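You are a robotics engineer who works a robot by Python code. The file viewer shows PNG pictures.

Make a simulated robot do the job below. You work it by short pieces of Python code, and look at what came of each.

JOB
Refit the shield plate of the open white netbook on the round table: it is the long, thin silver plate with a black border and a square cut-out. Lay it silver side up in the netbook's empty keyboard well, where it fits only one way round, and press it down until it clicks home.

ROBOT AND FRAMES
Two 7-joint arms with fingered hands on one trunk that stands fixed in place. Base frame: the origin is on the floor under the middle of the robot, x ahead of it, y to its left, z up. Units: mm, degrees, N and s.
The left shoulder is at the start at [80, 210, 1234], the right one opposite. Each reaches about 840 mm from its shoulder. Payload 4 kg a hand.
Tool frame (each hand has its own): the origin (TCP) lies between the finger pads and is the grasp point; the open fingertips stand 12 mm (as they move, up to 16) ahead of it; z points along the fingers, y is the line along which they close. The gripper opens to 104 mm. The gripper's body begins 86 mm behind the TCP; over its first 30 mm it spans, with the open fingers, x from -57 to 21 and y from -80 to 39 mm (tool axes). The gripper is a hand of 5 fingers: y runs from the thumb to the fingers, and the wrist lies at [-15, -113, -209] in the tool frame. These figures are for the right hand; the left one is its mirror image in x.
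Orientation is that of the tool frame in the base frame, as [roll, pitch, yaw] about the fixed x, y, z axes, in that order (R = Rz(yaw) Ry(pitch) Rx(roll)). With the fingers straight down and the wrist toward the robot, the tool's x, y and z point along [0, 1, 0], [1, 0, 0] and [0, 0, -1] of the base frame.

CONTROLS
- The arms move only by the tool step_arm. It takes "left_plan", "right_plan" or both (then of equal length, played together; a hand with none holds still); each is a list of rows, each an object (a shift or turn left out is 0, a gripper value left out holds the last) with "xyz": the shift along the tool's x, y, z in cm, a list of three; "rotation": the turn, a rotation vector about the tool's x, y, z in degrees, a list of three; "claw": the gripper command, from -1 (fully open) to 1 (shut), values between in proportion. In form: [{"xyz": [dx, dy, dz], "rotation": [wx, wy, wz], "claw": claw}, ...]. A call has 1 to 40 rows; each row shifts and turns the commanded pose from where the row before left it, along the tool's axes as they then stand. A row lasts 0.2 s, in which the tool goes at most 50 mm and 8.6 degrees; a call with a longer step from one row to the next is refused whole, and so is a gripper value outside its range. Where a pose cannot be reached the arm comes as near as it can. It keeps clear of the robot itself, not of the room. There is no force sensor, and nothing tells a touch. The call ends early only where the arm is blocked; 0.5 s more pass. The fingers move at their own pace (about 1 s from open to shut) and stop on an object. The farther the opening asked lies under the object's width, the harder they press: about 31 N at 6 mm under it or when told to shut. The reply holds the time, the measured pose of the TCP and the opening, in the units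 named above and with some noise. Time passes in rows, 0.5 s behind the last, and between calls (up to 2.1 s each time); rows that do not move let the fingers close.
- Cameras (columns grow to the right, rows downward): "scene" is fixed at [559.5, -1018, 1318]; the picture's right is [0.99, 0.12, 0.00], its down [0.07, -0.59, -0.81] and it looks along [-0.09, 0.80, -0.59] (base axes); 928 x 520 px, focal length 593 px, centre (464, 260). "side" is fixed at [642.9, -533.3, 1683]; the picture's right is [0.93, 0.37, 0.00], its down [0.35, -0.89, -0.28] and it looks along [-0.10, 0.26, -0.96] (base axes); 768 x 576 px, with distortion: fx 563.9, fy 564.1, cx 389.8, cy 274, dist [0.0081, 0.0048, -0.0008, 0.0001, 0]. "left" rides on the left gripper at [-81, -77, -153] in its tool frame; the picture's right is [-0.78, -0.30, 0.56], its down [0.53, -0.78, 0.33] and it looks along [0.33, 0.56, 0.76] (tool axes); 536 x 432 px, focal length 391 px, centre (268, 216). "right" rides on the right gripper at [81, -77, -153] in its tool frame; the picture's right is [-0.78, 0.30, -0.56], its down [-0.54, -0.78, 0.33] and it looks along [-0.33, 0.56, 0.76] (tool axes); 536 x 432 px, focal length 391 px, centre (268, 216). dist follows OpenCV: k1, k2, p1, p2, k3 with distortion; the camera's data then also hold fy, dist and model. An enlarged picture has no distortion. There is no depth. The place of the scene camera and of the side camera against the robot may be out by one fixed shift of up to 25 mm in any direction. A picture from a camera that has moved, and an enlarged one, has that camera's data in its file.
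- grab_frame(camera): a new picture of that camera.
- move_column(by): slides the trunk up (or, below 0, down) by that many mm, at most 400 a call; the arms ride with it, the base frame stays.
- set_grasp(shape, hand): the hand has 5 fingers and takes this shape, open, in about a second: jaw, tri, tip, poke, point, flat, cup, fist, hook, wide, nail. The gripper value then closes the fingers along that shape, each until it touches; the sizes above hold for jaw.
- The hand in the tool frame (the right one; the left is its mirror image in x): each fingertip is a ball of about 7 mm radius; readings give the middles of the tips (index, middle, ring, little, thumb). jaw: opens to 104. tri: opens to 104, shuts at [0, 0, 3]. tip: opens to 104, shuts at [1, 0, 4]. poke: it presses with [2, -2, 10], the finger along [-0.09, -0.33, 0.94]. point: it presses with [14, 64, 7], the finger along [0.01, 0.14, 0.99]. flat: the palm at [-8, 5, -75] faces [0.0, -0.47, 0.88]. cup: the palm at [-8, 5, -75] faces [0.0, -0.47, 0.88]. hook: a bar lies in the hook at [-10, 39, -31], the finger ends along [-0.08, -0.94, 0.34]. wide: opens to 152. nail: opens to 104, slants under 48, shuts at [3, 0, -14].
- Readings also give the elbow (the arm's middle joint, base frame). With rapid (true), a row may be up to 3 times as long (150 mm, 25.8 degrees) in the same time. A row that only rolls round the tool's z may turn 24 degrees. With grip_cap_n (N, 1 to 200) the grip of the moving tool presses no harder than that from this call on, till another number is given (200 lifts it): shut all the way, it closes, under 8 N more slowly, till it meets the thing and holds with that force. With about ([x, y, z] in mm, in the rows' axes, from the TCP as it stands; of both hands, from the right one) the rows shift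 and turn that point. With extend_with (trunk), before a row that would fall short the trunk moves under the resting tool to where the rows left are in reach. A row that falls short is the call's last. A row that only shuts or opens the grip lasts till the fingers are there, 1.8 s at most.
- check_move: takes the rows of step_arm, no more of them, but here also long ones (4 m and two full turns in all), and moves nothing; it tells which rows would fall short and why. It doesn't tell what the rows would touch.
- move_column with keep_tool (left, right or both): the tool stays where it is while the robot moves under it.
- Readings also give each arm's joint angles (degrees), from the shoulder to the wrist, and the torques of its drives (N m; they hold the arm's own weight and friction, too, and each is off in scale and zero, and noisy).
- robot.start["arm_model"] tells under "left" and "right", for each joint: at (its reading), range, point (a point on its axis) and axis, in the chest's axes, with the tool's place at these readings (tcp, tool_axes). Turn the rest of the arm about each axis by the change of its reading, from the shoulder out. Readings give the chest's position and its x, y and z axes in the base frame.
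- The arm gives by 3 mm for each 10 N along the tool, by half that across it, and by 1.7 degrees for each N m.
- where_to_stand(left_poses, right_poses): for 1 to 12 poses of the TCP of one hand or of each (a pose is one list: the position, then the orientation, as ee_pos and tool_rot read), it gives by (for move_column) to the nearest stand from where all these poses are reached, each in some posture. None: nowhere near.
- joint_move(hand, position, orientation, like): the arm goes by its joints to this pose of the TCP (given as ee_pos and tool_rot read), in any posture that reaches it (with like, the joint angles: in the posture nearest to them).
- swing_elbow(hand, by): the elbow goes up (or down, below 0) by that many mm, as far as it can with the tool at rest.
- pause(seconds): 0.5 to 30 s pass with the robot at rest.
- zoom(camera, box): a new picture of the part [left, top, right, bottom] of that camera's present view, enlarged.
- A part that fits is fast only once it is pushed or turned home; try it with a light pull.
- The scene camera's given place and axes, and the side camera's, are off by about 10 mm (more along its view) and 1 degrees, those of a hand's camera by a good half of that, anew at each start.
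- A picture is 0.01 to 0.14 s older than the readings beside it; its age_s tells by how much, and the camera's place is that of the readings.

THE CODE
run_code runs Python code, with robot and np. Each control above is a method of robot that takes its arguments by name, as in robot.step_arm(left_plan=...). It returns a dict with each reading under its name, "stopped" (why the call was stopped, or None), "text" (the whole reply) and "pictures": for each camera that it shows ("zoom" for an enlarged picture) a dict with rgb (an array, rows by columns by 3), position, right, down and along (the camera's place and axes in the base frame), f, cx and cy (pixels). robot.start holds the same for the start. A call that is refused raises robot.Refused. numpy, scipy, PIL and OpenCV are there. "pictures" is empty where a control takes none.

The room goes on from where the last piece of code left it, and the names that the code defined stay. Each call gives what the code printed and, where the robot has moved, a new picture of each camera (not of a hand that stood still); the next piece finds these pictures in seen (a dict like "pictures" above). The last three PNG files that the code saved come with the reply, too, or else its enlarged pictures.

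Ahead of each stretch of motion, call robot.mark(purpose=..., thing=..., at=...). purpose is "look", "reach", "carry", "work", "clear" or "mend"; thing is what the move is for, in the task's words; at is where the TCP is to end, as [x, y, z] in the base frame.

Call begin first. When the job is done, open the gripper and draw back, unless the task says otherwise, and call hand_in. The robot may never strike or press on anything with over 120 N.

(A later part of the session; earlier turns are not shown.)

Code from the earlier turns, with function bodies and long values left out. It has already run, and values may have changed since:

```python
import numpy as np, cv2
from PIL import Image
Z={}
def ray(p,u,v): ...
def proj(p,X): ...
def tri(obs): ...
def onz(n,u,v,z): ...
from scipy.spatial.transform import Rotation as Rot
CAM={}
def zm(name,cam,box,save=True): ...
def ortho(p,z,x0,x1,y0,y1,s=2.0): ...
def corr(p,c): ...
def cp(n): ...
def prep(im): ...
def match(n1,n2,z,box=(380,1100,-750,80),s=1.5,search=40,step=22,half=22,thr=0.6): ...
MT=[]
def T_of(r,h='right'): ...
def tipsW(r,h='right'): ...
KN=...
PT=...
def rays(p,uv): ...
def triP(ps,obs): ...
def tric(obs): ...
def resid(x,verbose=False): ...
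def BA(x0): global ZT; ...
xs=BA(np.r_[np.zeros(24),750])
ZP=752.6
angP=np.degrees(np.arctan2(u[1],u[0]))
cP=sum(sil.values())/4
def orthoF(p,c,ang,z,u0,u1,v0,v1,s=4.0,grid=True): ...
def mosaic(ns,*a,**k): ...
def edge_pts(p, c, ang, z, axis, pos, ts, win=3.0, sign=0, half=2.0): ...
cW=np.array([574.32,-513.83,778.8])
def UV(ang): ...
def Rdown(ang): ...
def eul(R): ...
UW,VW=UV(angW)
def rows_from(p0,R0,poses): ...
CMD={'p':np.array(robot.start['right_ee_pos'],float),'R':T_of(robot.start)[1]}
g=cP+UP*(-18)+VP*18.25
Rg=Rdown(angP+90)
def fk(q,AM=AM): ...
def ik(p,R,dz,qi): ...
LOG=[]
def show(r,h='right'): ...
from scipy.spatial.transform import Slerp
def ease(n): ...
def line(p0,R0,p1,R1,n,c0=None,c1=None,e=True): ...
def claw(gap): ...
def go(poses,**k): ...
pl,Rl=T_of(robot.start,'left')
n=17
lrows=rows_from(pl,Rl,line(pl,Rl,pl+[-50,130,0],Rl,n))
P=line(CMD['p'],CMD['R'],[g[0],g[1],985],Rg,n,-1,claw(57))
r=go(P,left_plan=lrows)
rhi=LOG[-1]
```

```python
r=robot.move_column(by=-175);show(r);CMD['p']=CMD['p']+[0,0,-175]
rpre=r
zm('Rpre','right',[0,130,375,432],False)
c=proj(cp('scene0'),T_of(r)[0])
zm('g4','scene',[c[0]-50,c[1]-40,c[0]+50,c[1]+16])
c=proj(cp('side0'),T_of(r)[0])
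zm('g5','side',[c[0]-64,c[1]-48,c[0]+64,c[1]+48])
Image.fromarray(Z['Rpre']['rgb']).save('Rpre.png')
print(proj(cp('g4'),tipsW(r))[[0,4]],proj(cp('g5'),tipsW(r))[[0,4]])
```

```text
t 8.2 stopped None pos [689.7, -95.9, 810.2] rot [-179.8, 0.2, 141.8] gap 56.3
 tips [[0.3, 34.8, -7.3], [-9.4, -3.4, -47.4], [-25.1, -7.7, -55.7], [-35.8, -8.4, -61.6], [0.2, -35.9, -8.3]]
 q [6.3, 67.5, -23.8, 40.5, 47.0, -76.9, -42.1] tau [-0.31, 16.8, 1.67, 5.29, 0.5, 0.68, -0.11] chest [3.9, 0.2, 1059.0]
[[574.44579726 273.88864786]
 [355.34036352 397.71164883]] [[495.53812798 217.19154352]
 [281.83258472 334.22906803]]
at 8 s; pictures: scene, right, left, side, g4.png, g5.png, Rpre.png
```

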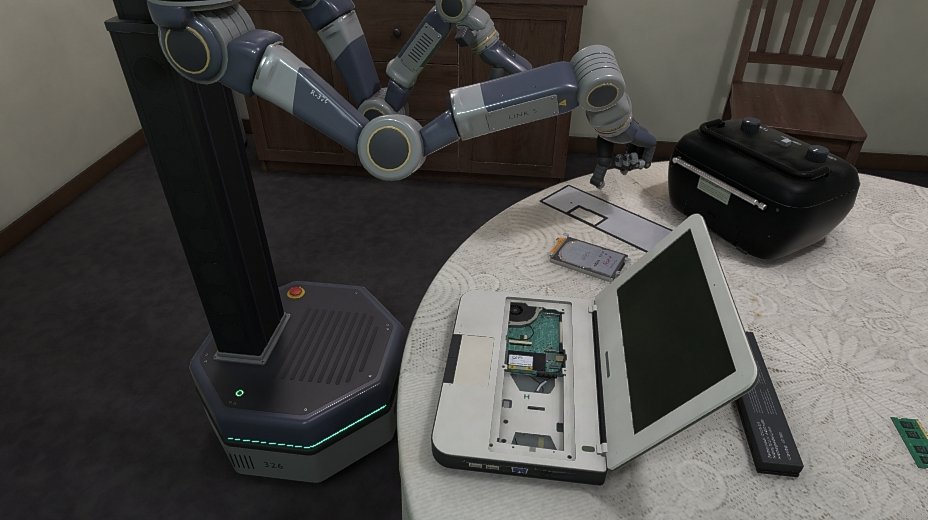

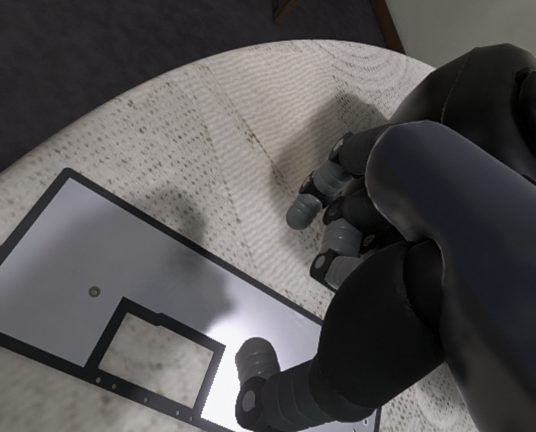

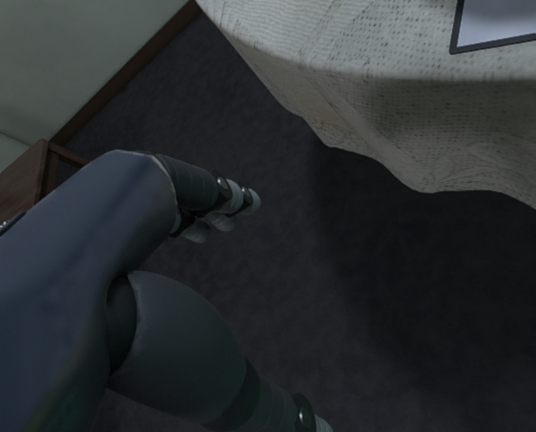

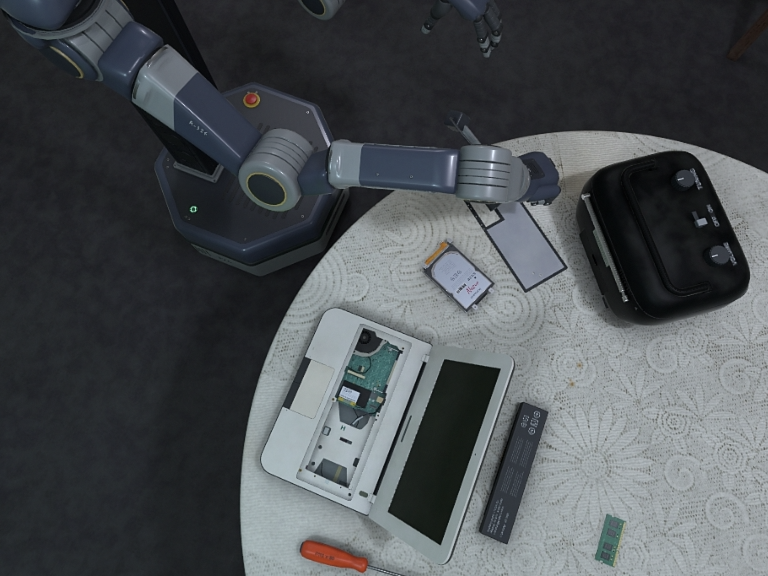

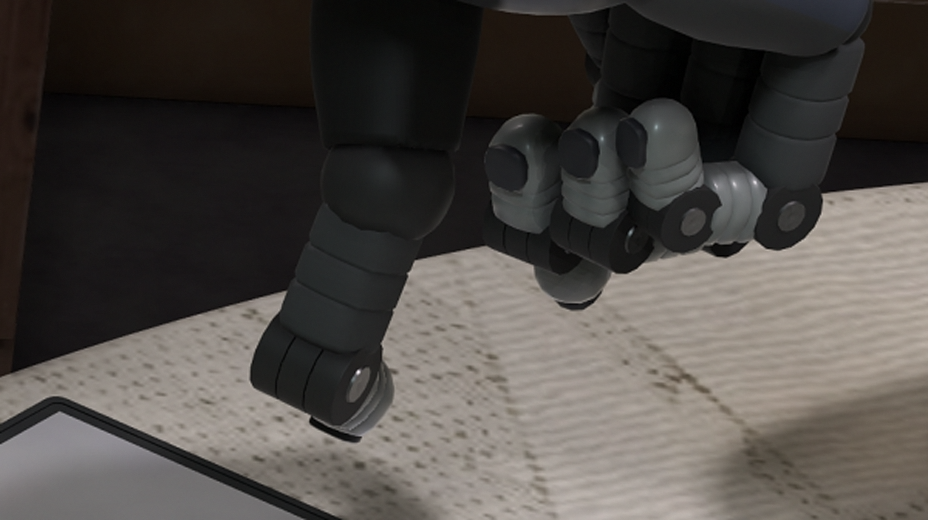

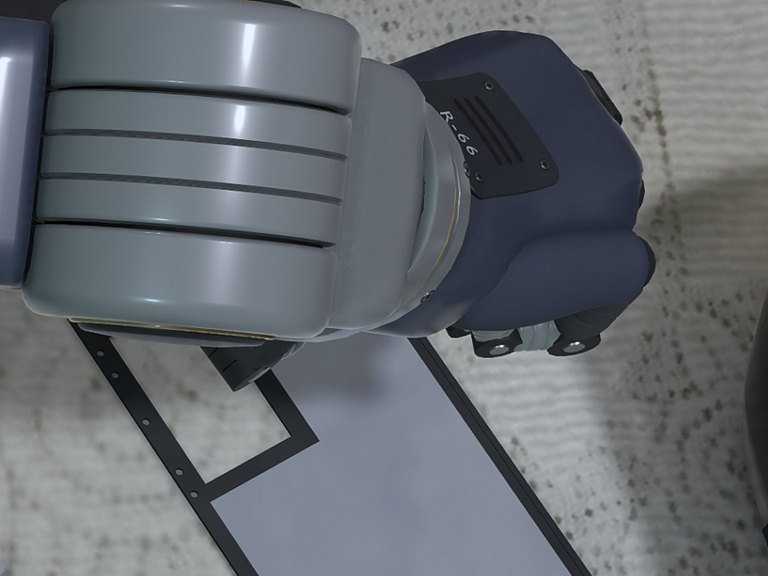

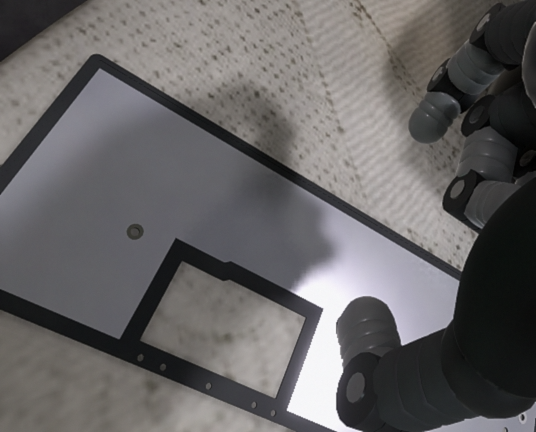

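```python
for a,b in [('S1','Rhi1'),('S3','Rhi1'),('C1','Rhi1'),('S1','Rpre'),('S3','Rpre'),('C1','Rpre'),('Rhi1','Rpre')]:
    m=match(a,b,ZT,box=(520,900,-250,150),search=10,step=12,half=14,s=2.0)
    if m and len(m[1])>=6: MT.append(m)
th=tipsW(rhi)
KN+= [('g2',182,310,th[0]),('g3',253,156,th[4]),('g1',447,360,th[0]),('g4',571,270,tipsW(rpre)[0])]
Image.fromarray(np.vstack([orthoF(cp(n),cP,angP,ZP,-140,140,-55,55) for n in ['Rhi1','Rpre']])).save('o.png')
print(proj(cp('Rhi1'),tric(PT['hole'])[0]),proj(cp('Rpre'),tric(PT['hole'])[0]))
Image.fromarray(cv2.resize(Z['Rhi1']['rgb'],None,fx=2,fy=2,interpolation=cv2.INTER_CUBIC)).save('o2.png')
```

```text
S1 Rhi1 25 25 [-0.3  0.6  0. ]
S3 Rhi1 130 129 [-0.2  0.7  0. ]
C1 Rhi1 120 119 [-0.2  0.7  0. ]
S1 Rpre 24 24 [0.5 0.9 0. ]
S3 Rpre 60 59 [0.5 1.  0. ]
C1 Rpre 57 52 [0.5 1.  0. ]
Rhi1 Rpre 58 56 [0.8 0.4 0. ]
[ 69.0501104  286.17775659] [134.23297151 233.77423379]
at 8 s; pictures: o.png, o2.png
```

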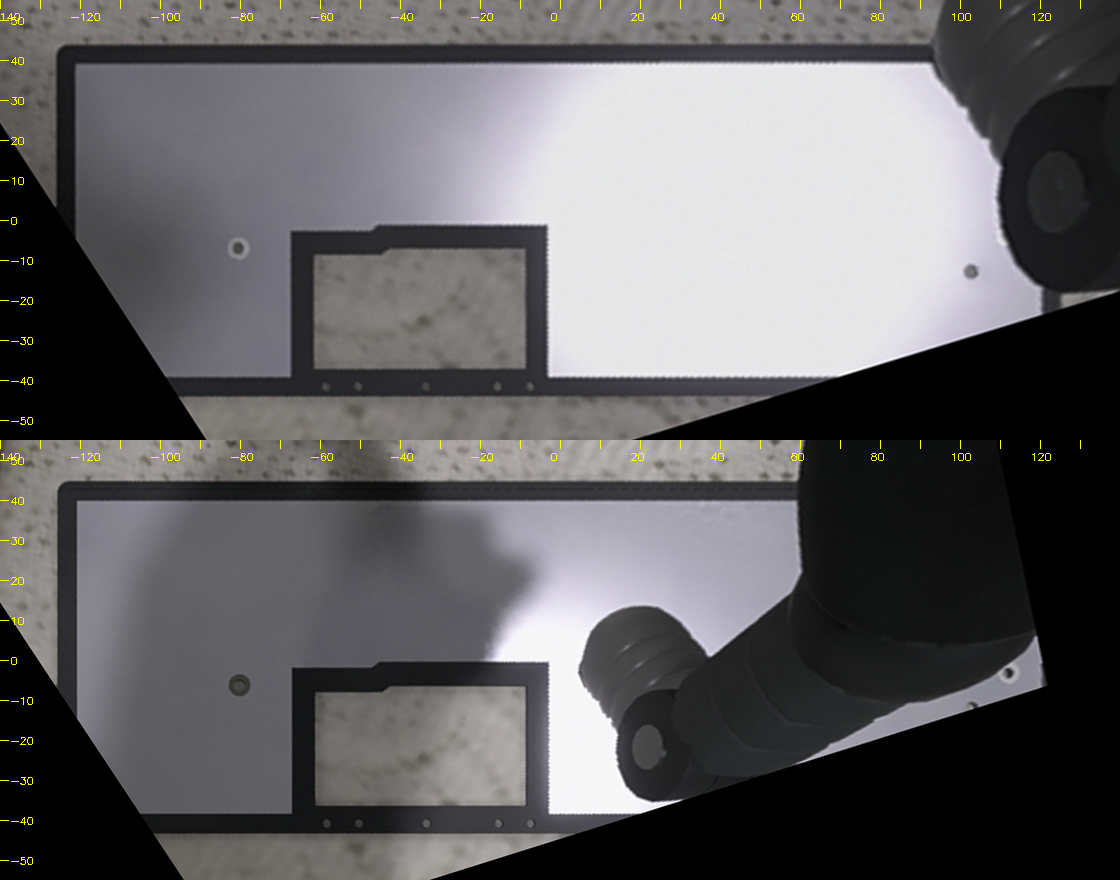

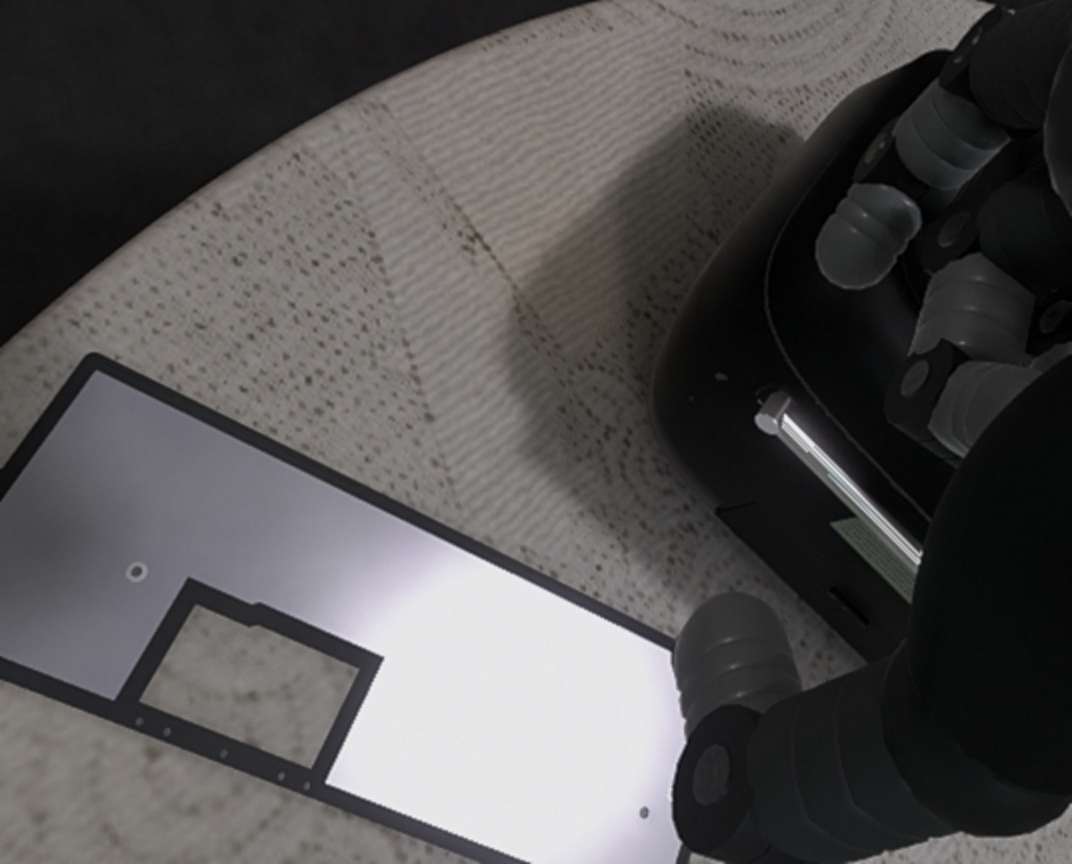

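```python
PT['hole']+= [('Rhi1',68.3,286),('Rpre',135,231.7)]
PT['ant']=[('l1',221,62),('z0',655,203),('Rhi1',384,210)]
xs=BA(xs)
```

```text
S1 C1 58 [0.01 0.02] [0.1  0.08]
S3 C1 17 [-0.02 -0.01] [0.13 0.1 ]
S4 C3 87 [ 0.01 -0.  ] [0.1  0.06]
S3 L1 29 [-0.01 -0.  ] [0.15 0.14]
S1 R1 53 [-0.01  0.04] [0.16 0.13]
S1 R2 6 [ 0.13 -0.03] [0.1  0.11]
C1 R1 45 [0.   0.05] [0.14 0.15]
C1 L1 14 [0.03 0.04] [0.2  0.15]
S1 Rhi1 25 [ 0.02 -0.02] [0.06 0.07]
S3 Rhi1 129 [ 0.   -0.02] [0.12 0.08]
C1 Rhi1 119 [ 0.01 -0.02] [0.13 0.09]
S1 Rpre 24 [-0.13  0.03] [0.22 0.13]
S3 Rpre 59 [0.03 0.  ] [0.15 0.08]
C1 Rpre 52 [ 0.02 -0.01] [0.12 0.1 ]
Rhi1 Rpre 56 [-0.06 -0.07] [0.06 0.07]
kn h1 0.77 [ 1.2 -2.6]
kn h1 0.5 [1.9 1. ]
kn h1 1.23 [ 3.  -3.8]
kn h3 0.46 [-0.1  1.7]
kn h3 0.95 [2.3 2.5]
kn h4 0.7 [ 2.9 -0.3]
kn h4 0.61 [2.2 1.4]
kn h2 0.52 [ 0.1 -2.4]
kn h2 1.43 [-5.6 -3.8]
kn g2 1.72 [ 9.5 15.8]
kn g3 1.49 [14.1  8.1]
kn g1 1.39 [3.4 5.1]
kn g4 1.08 [3.9 4.3]
hole [625.9 -76.3 752.3] [0.03 0.1  0.03 0.14 0.06]
screw1 [ 608.  -399.4  774.1] [0.11 0.21 0.3 ]
screw2 [ 535.9 -514.3  773.5] [0.07 0.07]
screw3 [ 531.5 -628.8  773.3] [0.13 0.13]
hole4 [ 614.3 -632.5  773.5] [0.13 0.13]
fan [ 543.9 -405.3  771.6] [0.59 0.56 1.06]
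dot [ 476.1 -467.3  778.9] [0.02 0.02]
tp [ 493.8 -517.9  778.1] [0.09 0.09]
sA [574.1 -76.1 751.8] [0.01 0.01]
sB [622.6 -15.3 752.3] [0.09 0.09]
hole2 [ 778.9 -192.7  752.6] [0.11 0.11]
ant [789.7 -79.5 850. ] [0.75 0.98 1.72]
side [-4.34  0.95  7.96 -0.07 -0.02 -0.25]
scene [-5.44 10.36  6.23 -0.11 -0.66 -0.49]
left [-0.47 -2.53  2.19  0.32  0.01 -0.47]
right [-1.86  3.22  4.84 -0.14  0.16  0.46]
table 750.7309566318798 0.49007510690391365
at 8 s; pictures: none, as the robot has not moved
```

```python
ZP=752.3
sil={'A':onz(cp('p1'),96.5,187,ZP),'B':onz(cp('p1'),317,70,ZP),'C':onz(cp('p2'),565.5,373,ZP),'D':onz(cp('p2'),338,505,ZP)}
u=(sil['D']-sil['A']+sil['C']-sil['B']);angP=np.degrees(np.arctan2(u[1],u[0]));cP=sum(sil.values())/4;print(angP,cP)
UP,VP=UV(angP);Rg=Rdown(angP+90)
g=cP+UP*(-15.5)+VP*18.25
tgt=np.array([g[0]+0.4,g[1]+0.4,754.0])
r=go(line(CMD['p'],CMD['R'],tgt,Rg,6,claw(57),claw(50)))
def plate_uv(X,c=None,ang=None):
    c=cP if c is None else c;U,V=UV(angP if ang is None else ang);d=np.atleast_2d(X)-c
    return np.stack([d@U,d@V,np.atleast_2d(X)[:,2]],1).round(2)
print(plate_uv(tipsW(r)[[0,4]]))
def look(r,tag):
    c=proj(cp('scene0'),T_of(r)[0])
    zm(tag+'s','scene',[c[0]-45,c[1]-32,c[0]+45,c[1]+18])
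    zm(tag+'r','right',[150,180,400,410])
look(r,'k1');rk1=r
```

```text
-38.16588756517018 [ 693.26319382 -120.38375443  752.3       ]
t 9.9 stopped None pos [692.2, -97.7, 753.3] rot [-179.7, 0.2, 142.0] gap 50.0
 tips [[1.6, 31.8, -12.4], [-9.4, -3.4, -47.4], [-24.8, -6.8, -54.5], [-36.6, -8.1, -61.3], [0.5, -34.1, -13.6]]
 q [5.5, 63.7, -23.4, 36.0, 46.9, -70.6, -46.8] tau [0.38, 16.47, 1.73, 5.56, 0.55, 0.6, -0.11] chest [4.1, 0.2, 1059.0]
 cmd [692.75 -96.06 754.  ] [180.     0.   141.83] err [-0.55 -1.64 -0.7 ]
[[-16.59  49.04 765.53]
 [-15.3  -16.85 767.08]]
at 10 s; pictures: scene, right, side, k1s.png, k1r.png
```

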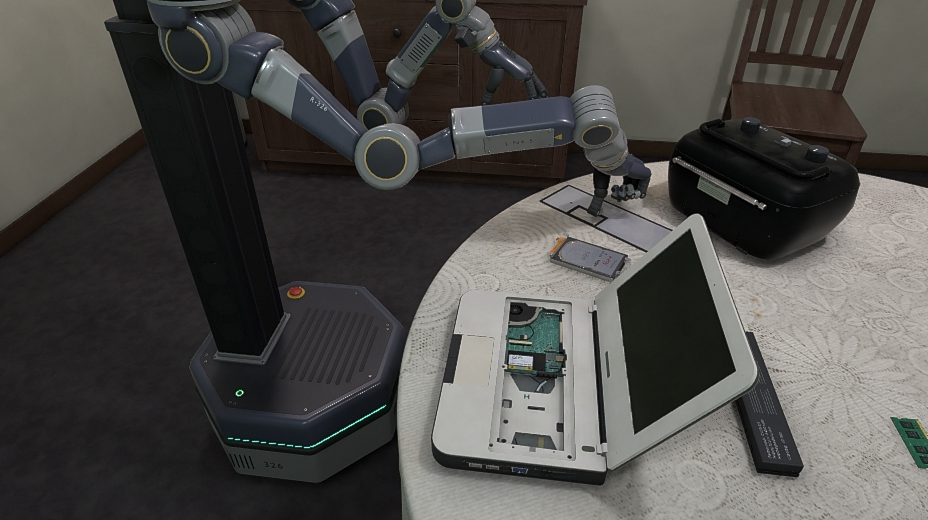

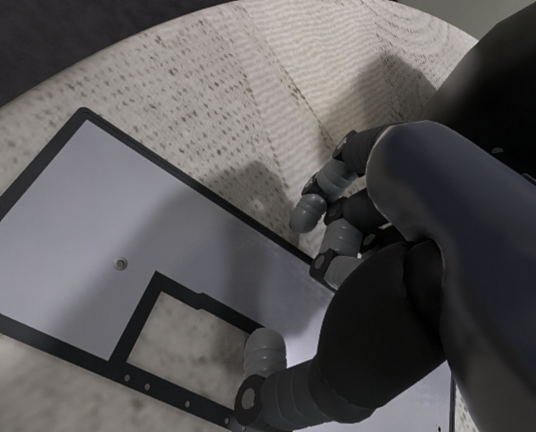

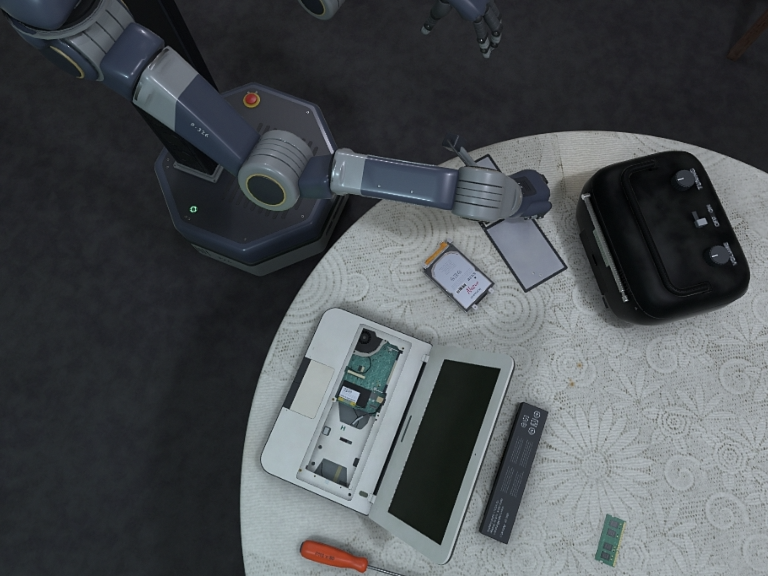

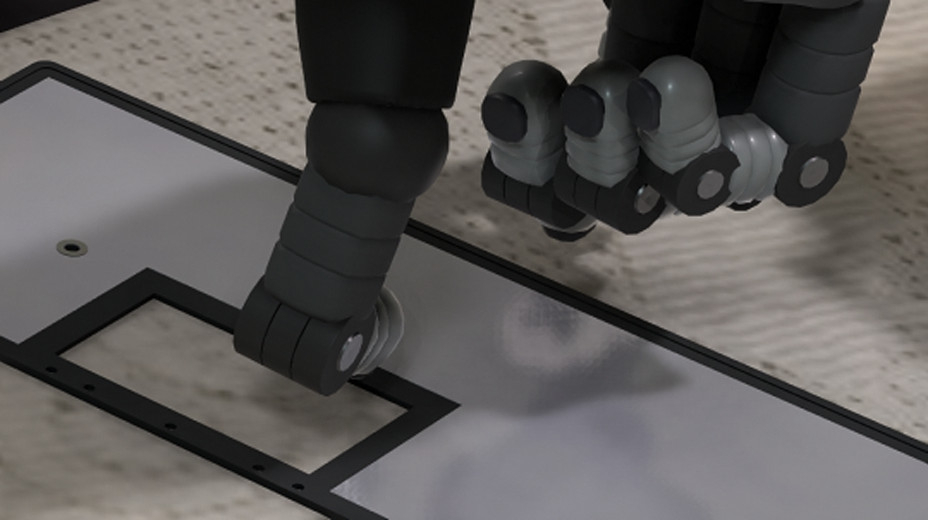

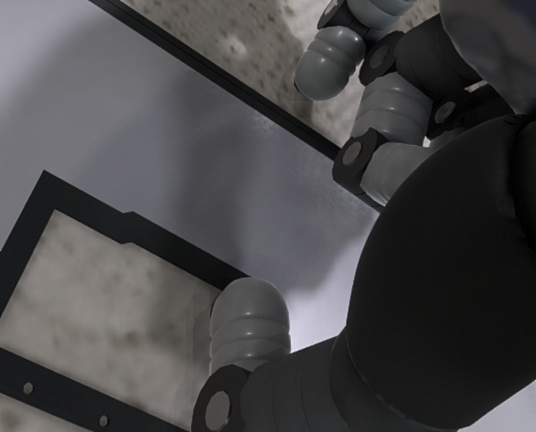

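```python
def tool_on_x(n,u,v,r,x):
    p,R=T_of(r);o,d=ray(cp(n),u,v);o=R.T@(o-p);d=R.T@d
    return (o+d*(x-o[0])/d[0]).round(1)
print('thumb DIP',tool_on_x('k1r',217,411,rk1,9),tool_on_x('k1s',351,351,rk1,-8))
print('at56',tool_on_x('g3',220,349,rhi,9),tool_on_x('g1',274,403,rhi,-8),tool_on_x('g4',358,382,rpre,-8),'nail edge',tool_on_x('g1',274,473,rhi,-4.5),tool_on_x('g4',361,441,rpre,-4.5),tool_on_x('g1',232,460,rhi,4.9))
print('index DIP at56',tool_on_x('g2',222,116,rhi,8))
zm('k2','right',[275,170,365,245]);zm('k3','right',[220,315,310,430])
zm('k4','scene',[575,190,635,224])
print('index DIP',proj(cp('k2'),tipsW(rk1)[0]))
```

```text
thumb DIP [  9.  -52.8 -22.9] [ -8.  -49.4 -20.9]
at56 [  9.  -55.1 -25.1] [ -8.  -50.1 -21. ] [ -8.  -49.5 -19.9] nail edge [ -4.5 -40.1  -2.4] [ -4.5 -39.6  -2.8] [  4.9 -42.4  -3.4]
index DIP at56 [  8.   51.7 -14.6]
index DIP [173.30214841 303.49800262]
at 10 s; pictures: k2.png, k3.png, k4.png
```

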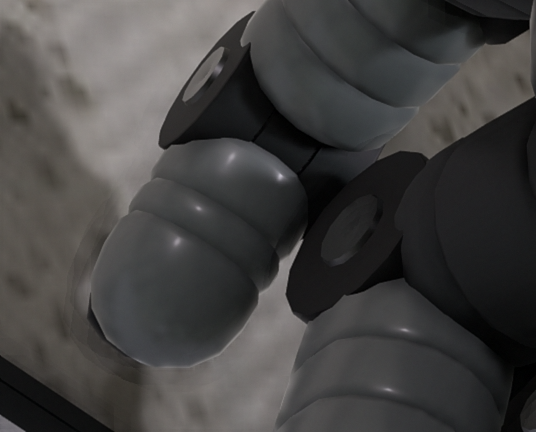

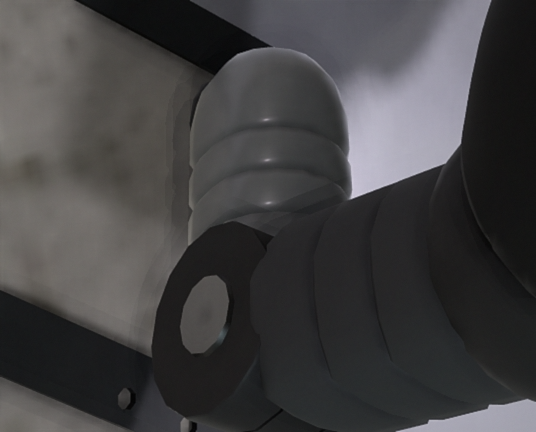

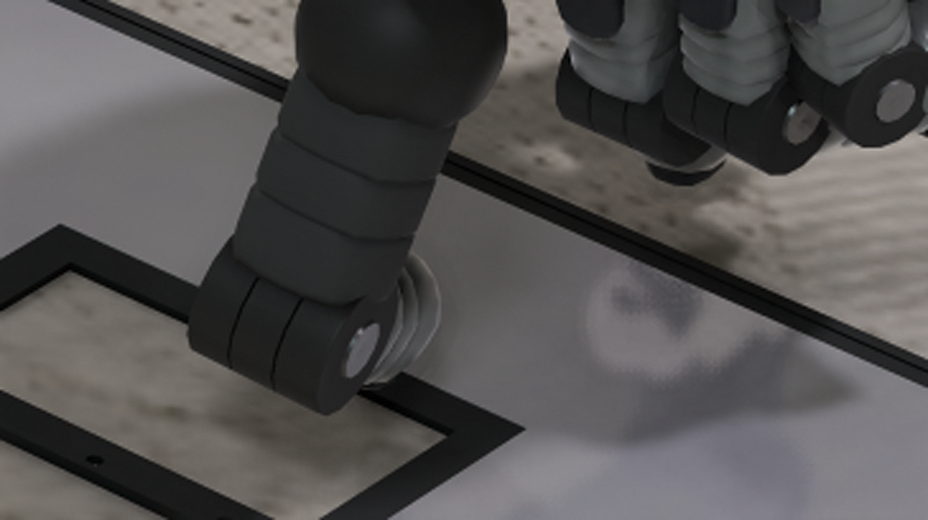

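```python
tgt=CMD['p']+VP*1.5;tgt[2]=745.3
r=go(line(CMD['p'],CMD['R'],tgt,Rg,4))
print(plate_uv(tipsW(r)[[0,4]]))
zm('k2','right',[260,170,370,265]);zm('k3','right',[210,305,320,430])
zm('k4','scene',[575,190,635,224]);rk2=r
```

```text
t 10.9 stopped None pos [693.1, -96.3, 744.6] rot [-179.8, 0.2, 142.0] gap 49.6
 tips [[1.0, 32.3, -13.3], [-9.4, -3.4, -47.4], [-24.8, -6.8, -54.5], [-36.6, -8.1, -61.3], [0.5, -34.1, -13.6]]
 q [5.2, 63.4, -23.3, 34.8, 47.0, -69.4, -47.6] tau [-0.3, 15.97, 1.71, 5.07, 0.39, 0.55, -0.13] chest [4.0, 0.2, 1059.0]
 cmd [693.68 -94.88 745.3 ] [180.     0.   141.83] err [-0.58 -1.42 -0.7 ]
[[-16.15  51.18 757.78]
 [-15.46 -15.22 758.32]]
at 11 s; pictures: scene, right, side, k2.png, k3.png, k4.png
```

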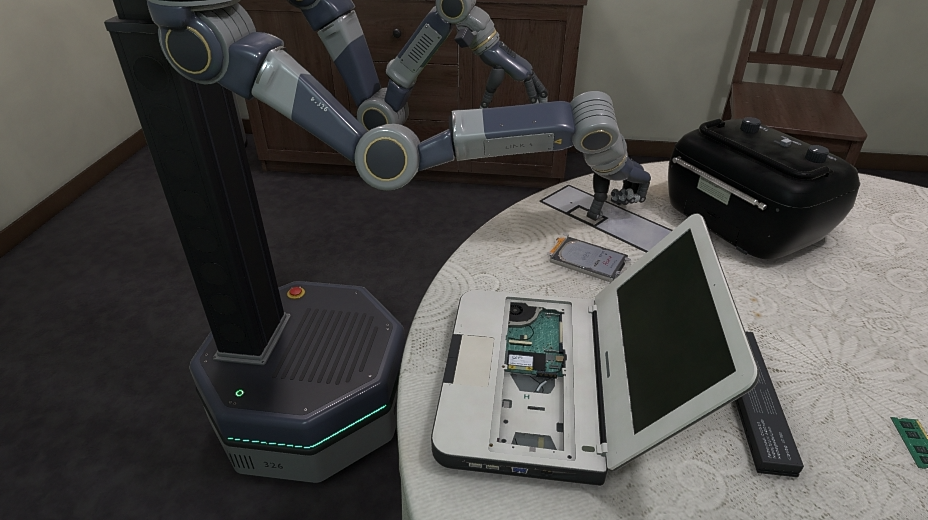

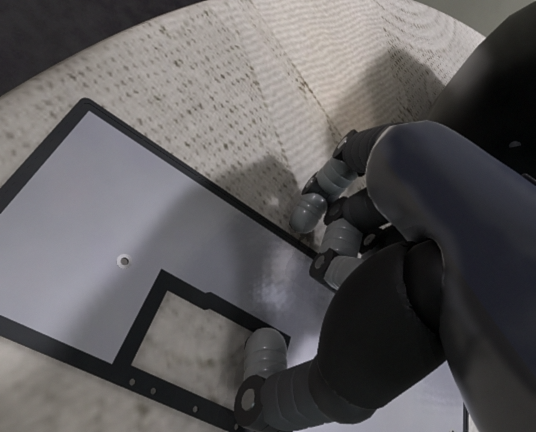

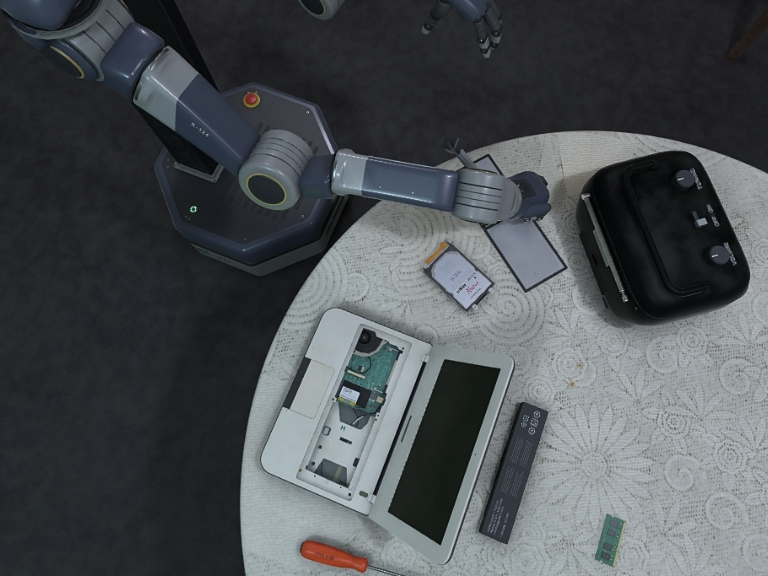

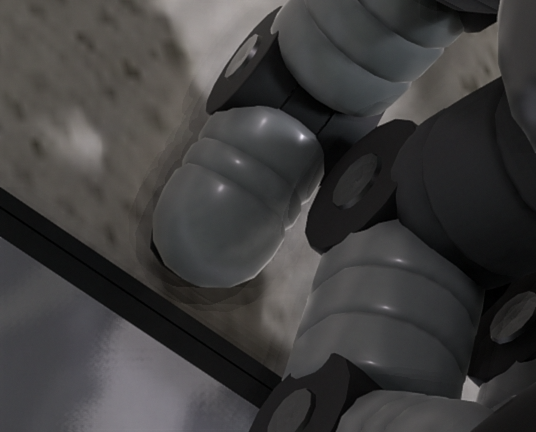

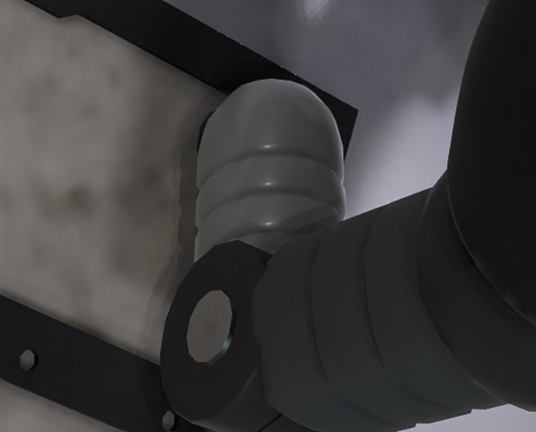

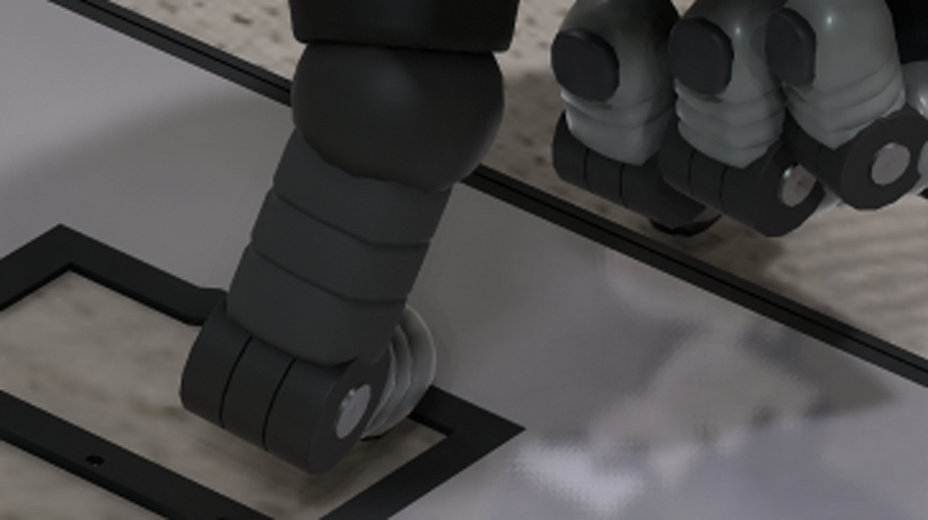

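```python
tgt=CMD['p'].copy();tgt[2]=743.3
r=go(line(CMD['p'],CMD['R'],tgt,Rg,1))
print(plate_uv(tipsW(r)[[0,4]]))
if r['right_fingertips'][4][2]<-13.75 or r['right_ee_pos'][2]-tgt[2]>-0.1:
    r=go([(CMD['p'],CMD['R'],1.0)],grip_cap_n=7)
    print(plate_uv(tipsW(r)[[0,4]]))
zm('k2','right',[240,190,350,285]);zm('k3','right',[210,270,320,385])
zm('k4','scene',[575,190,635,224]);rk3=r
```

```text
t 11.3 stopped None pos [693.3, -96.1, 744.2] rot [-179.9, 0.2, 141.7] gap 49.5
 tips [[1.1, 31.6, -12.4], [-9.4, -3.4, -47.4], [-24.8, -6.8, -54.5], [-36.6, -8.1, -61.3], [0.4, -32.7, -14.0]]
 q [5.1, 63.4, -23.2, 34.6, 47.1, -69.1, -47.7] tau [-0.4, 14.52, 1.3, 4.18, 0.17, 0.44, -0.16] chest [3.5, 0.3, 1059.0]
 cmd [693.68 -94.88 743.3 ] [180.     0.   141.83] err [-0.38 -1.22  0.9 ]
[[-16.05  50.74 756.54]
 [-15.5  -13.56 758.26]]
t 12.0 stopped None pos [694.1, -95.3, 744.1] rot [-179.9, 0.2, 141.7] gap 46.9
 tips [[1.1, 30.5, -13.3], [-9.4, -3.4, -47.4], [-24.8, -6.8, -54.5], [-36.4, -8.4, -61.8], [1.2, -31.0, -14.5]]
 q [5.1, 63.4, -23.2, 34.4, 47.1, -69.1, -47.8] tau [0.0, 14.91, 0.78, 4.66, 0.12, 0.22, -0.05] chest [3.7, 0.2, 1059.0]
 cmd [693.68 -94.88 743.3 ] [180.     0.   141.83] err [ 0.42 -0.42  0.8 ]
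[[-15.92  50.76 757.34]
 [-16.17 -10.73 758.65]]
at 12 s; pictures: scene, side, k2.png, k3.png, k4.png
```

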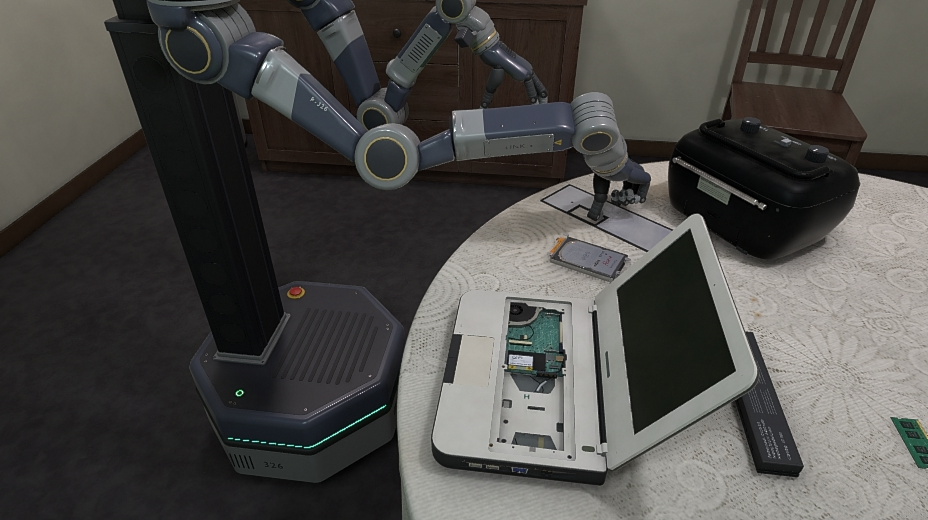

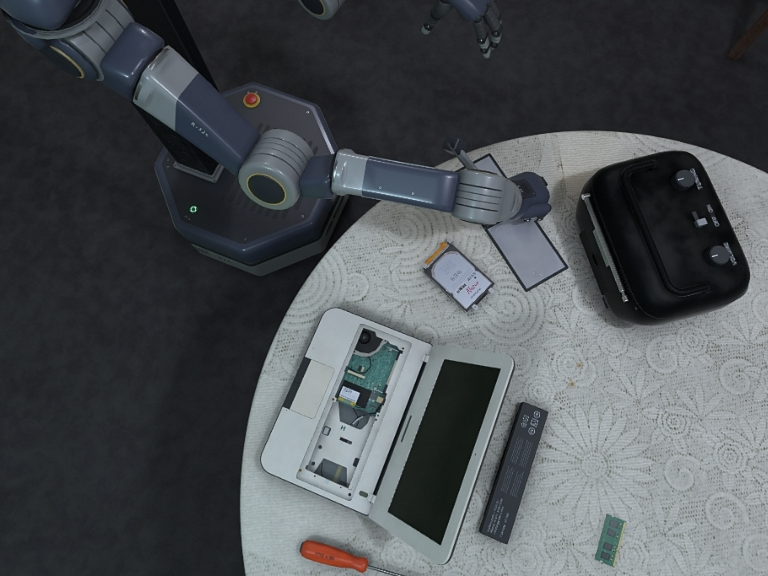

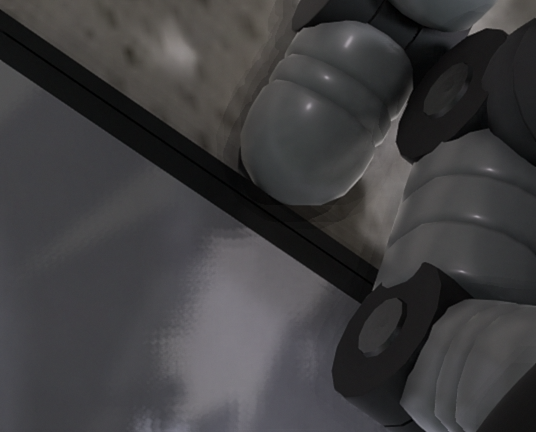

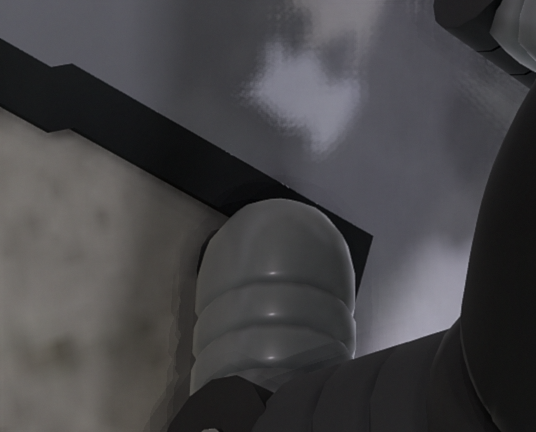

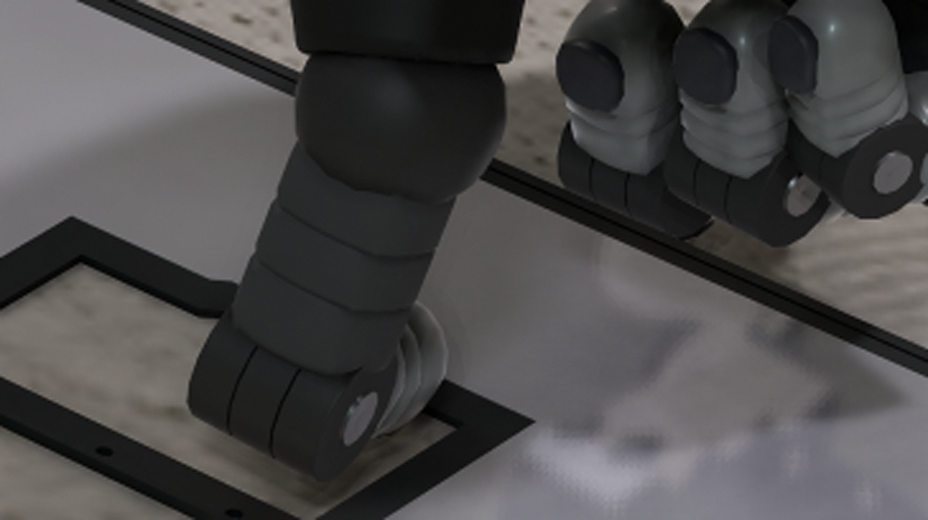

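```python
r=robot.grab_frame(camera='right');print(r['text'])
zm('m1','side',[470,205,598,301],False);zm('m2','scene',[530,170,690,260],False);zm('m3','right',[0,90,420,432],False)
Image.fromarray(np.vstack([orthoF(cp(n),cP,angP,ZP,-140,140,-55,55) for n in ['m1','m2','m3']])).save('o.png')
```

```text
taken
at 12 s; pictures: o.png
```

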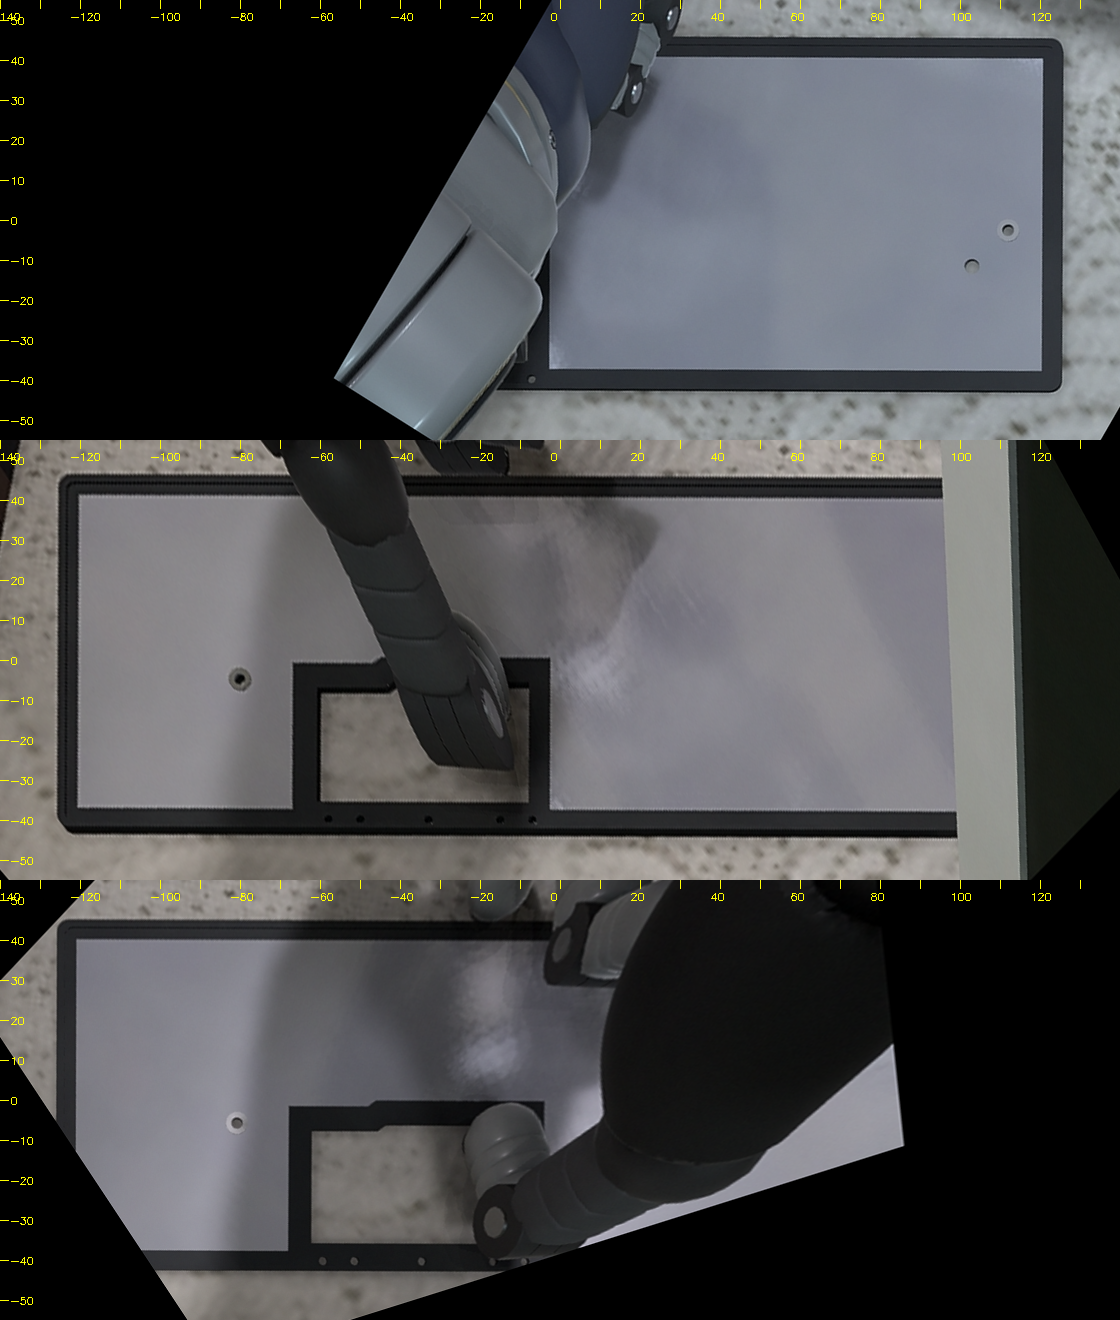

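```python
w=cW+UW*(-15.5)+VW*18.25
robot.mark(purpose='carry',thing='shield plate',at=[float(w[0]),float(w[1]),774.0])
p=CMD['p'].copy()
r=go([(p+[0,0,3],Rg,None),(p+[0,0,8],Rg,None),(p+[0,0,13],Rg,None)])
print(plate_uv(tipsW(r)[[0,4]]))
zm('m1','side',[470,205,598,301],False);zm('m2','scene',[530,165,690,255]);zm('m3','right',[0,90,420,432])
rk4=r
```

```text
t 13.1 stopped None pos [692.9, -96.6, 755.0] rot [-179.8, 0.2, 141.8] gap 46.9
 tips [[1.1, 30.5, -13.3], [-8.8, -4.2, -57.0], [-25.5, -6.8, -64.1], [-36.9, -7.3, -68.9], [1.2, -31.0, -14.5]]
 q [5.4, 64.0, -23.2, 35.8, 46.8, -70.7, -46.7] tau [0.29, 17.34, 1.79, 6.34, 0.56, 0.46, 0.0] chest [4.2, 0.1, 1058.9]
 cmd [693.68 -94.88 756.3 ] [180.     0.   141.83] err [-0.78 -1.72 -1.3 ]
[[-16.11  49.02 768.19]
 [-16.25 -12.47 769.6 ]]
at 13 s; pictures: scene, right, side, m2.png, m3.png
```

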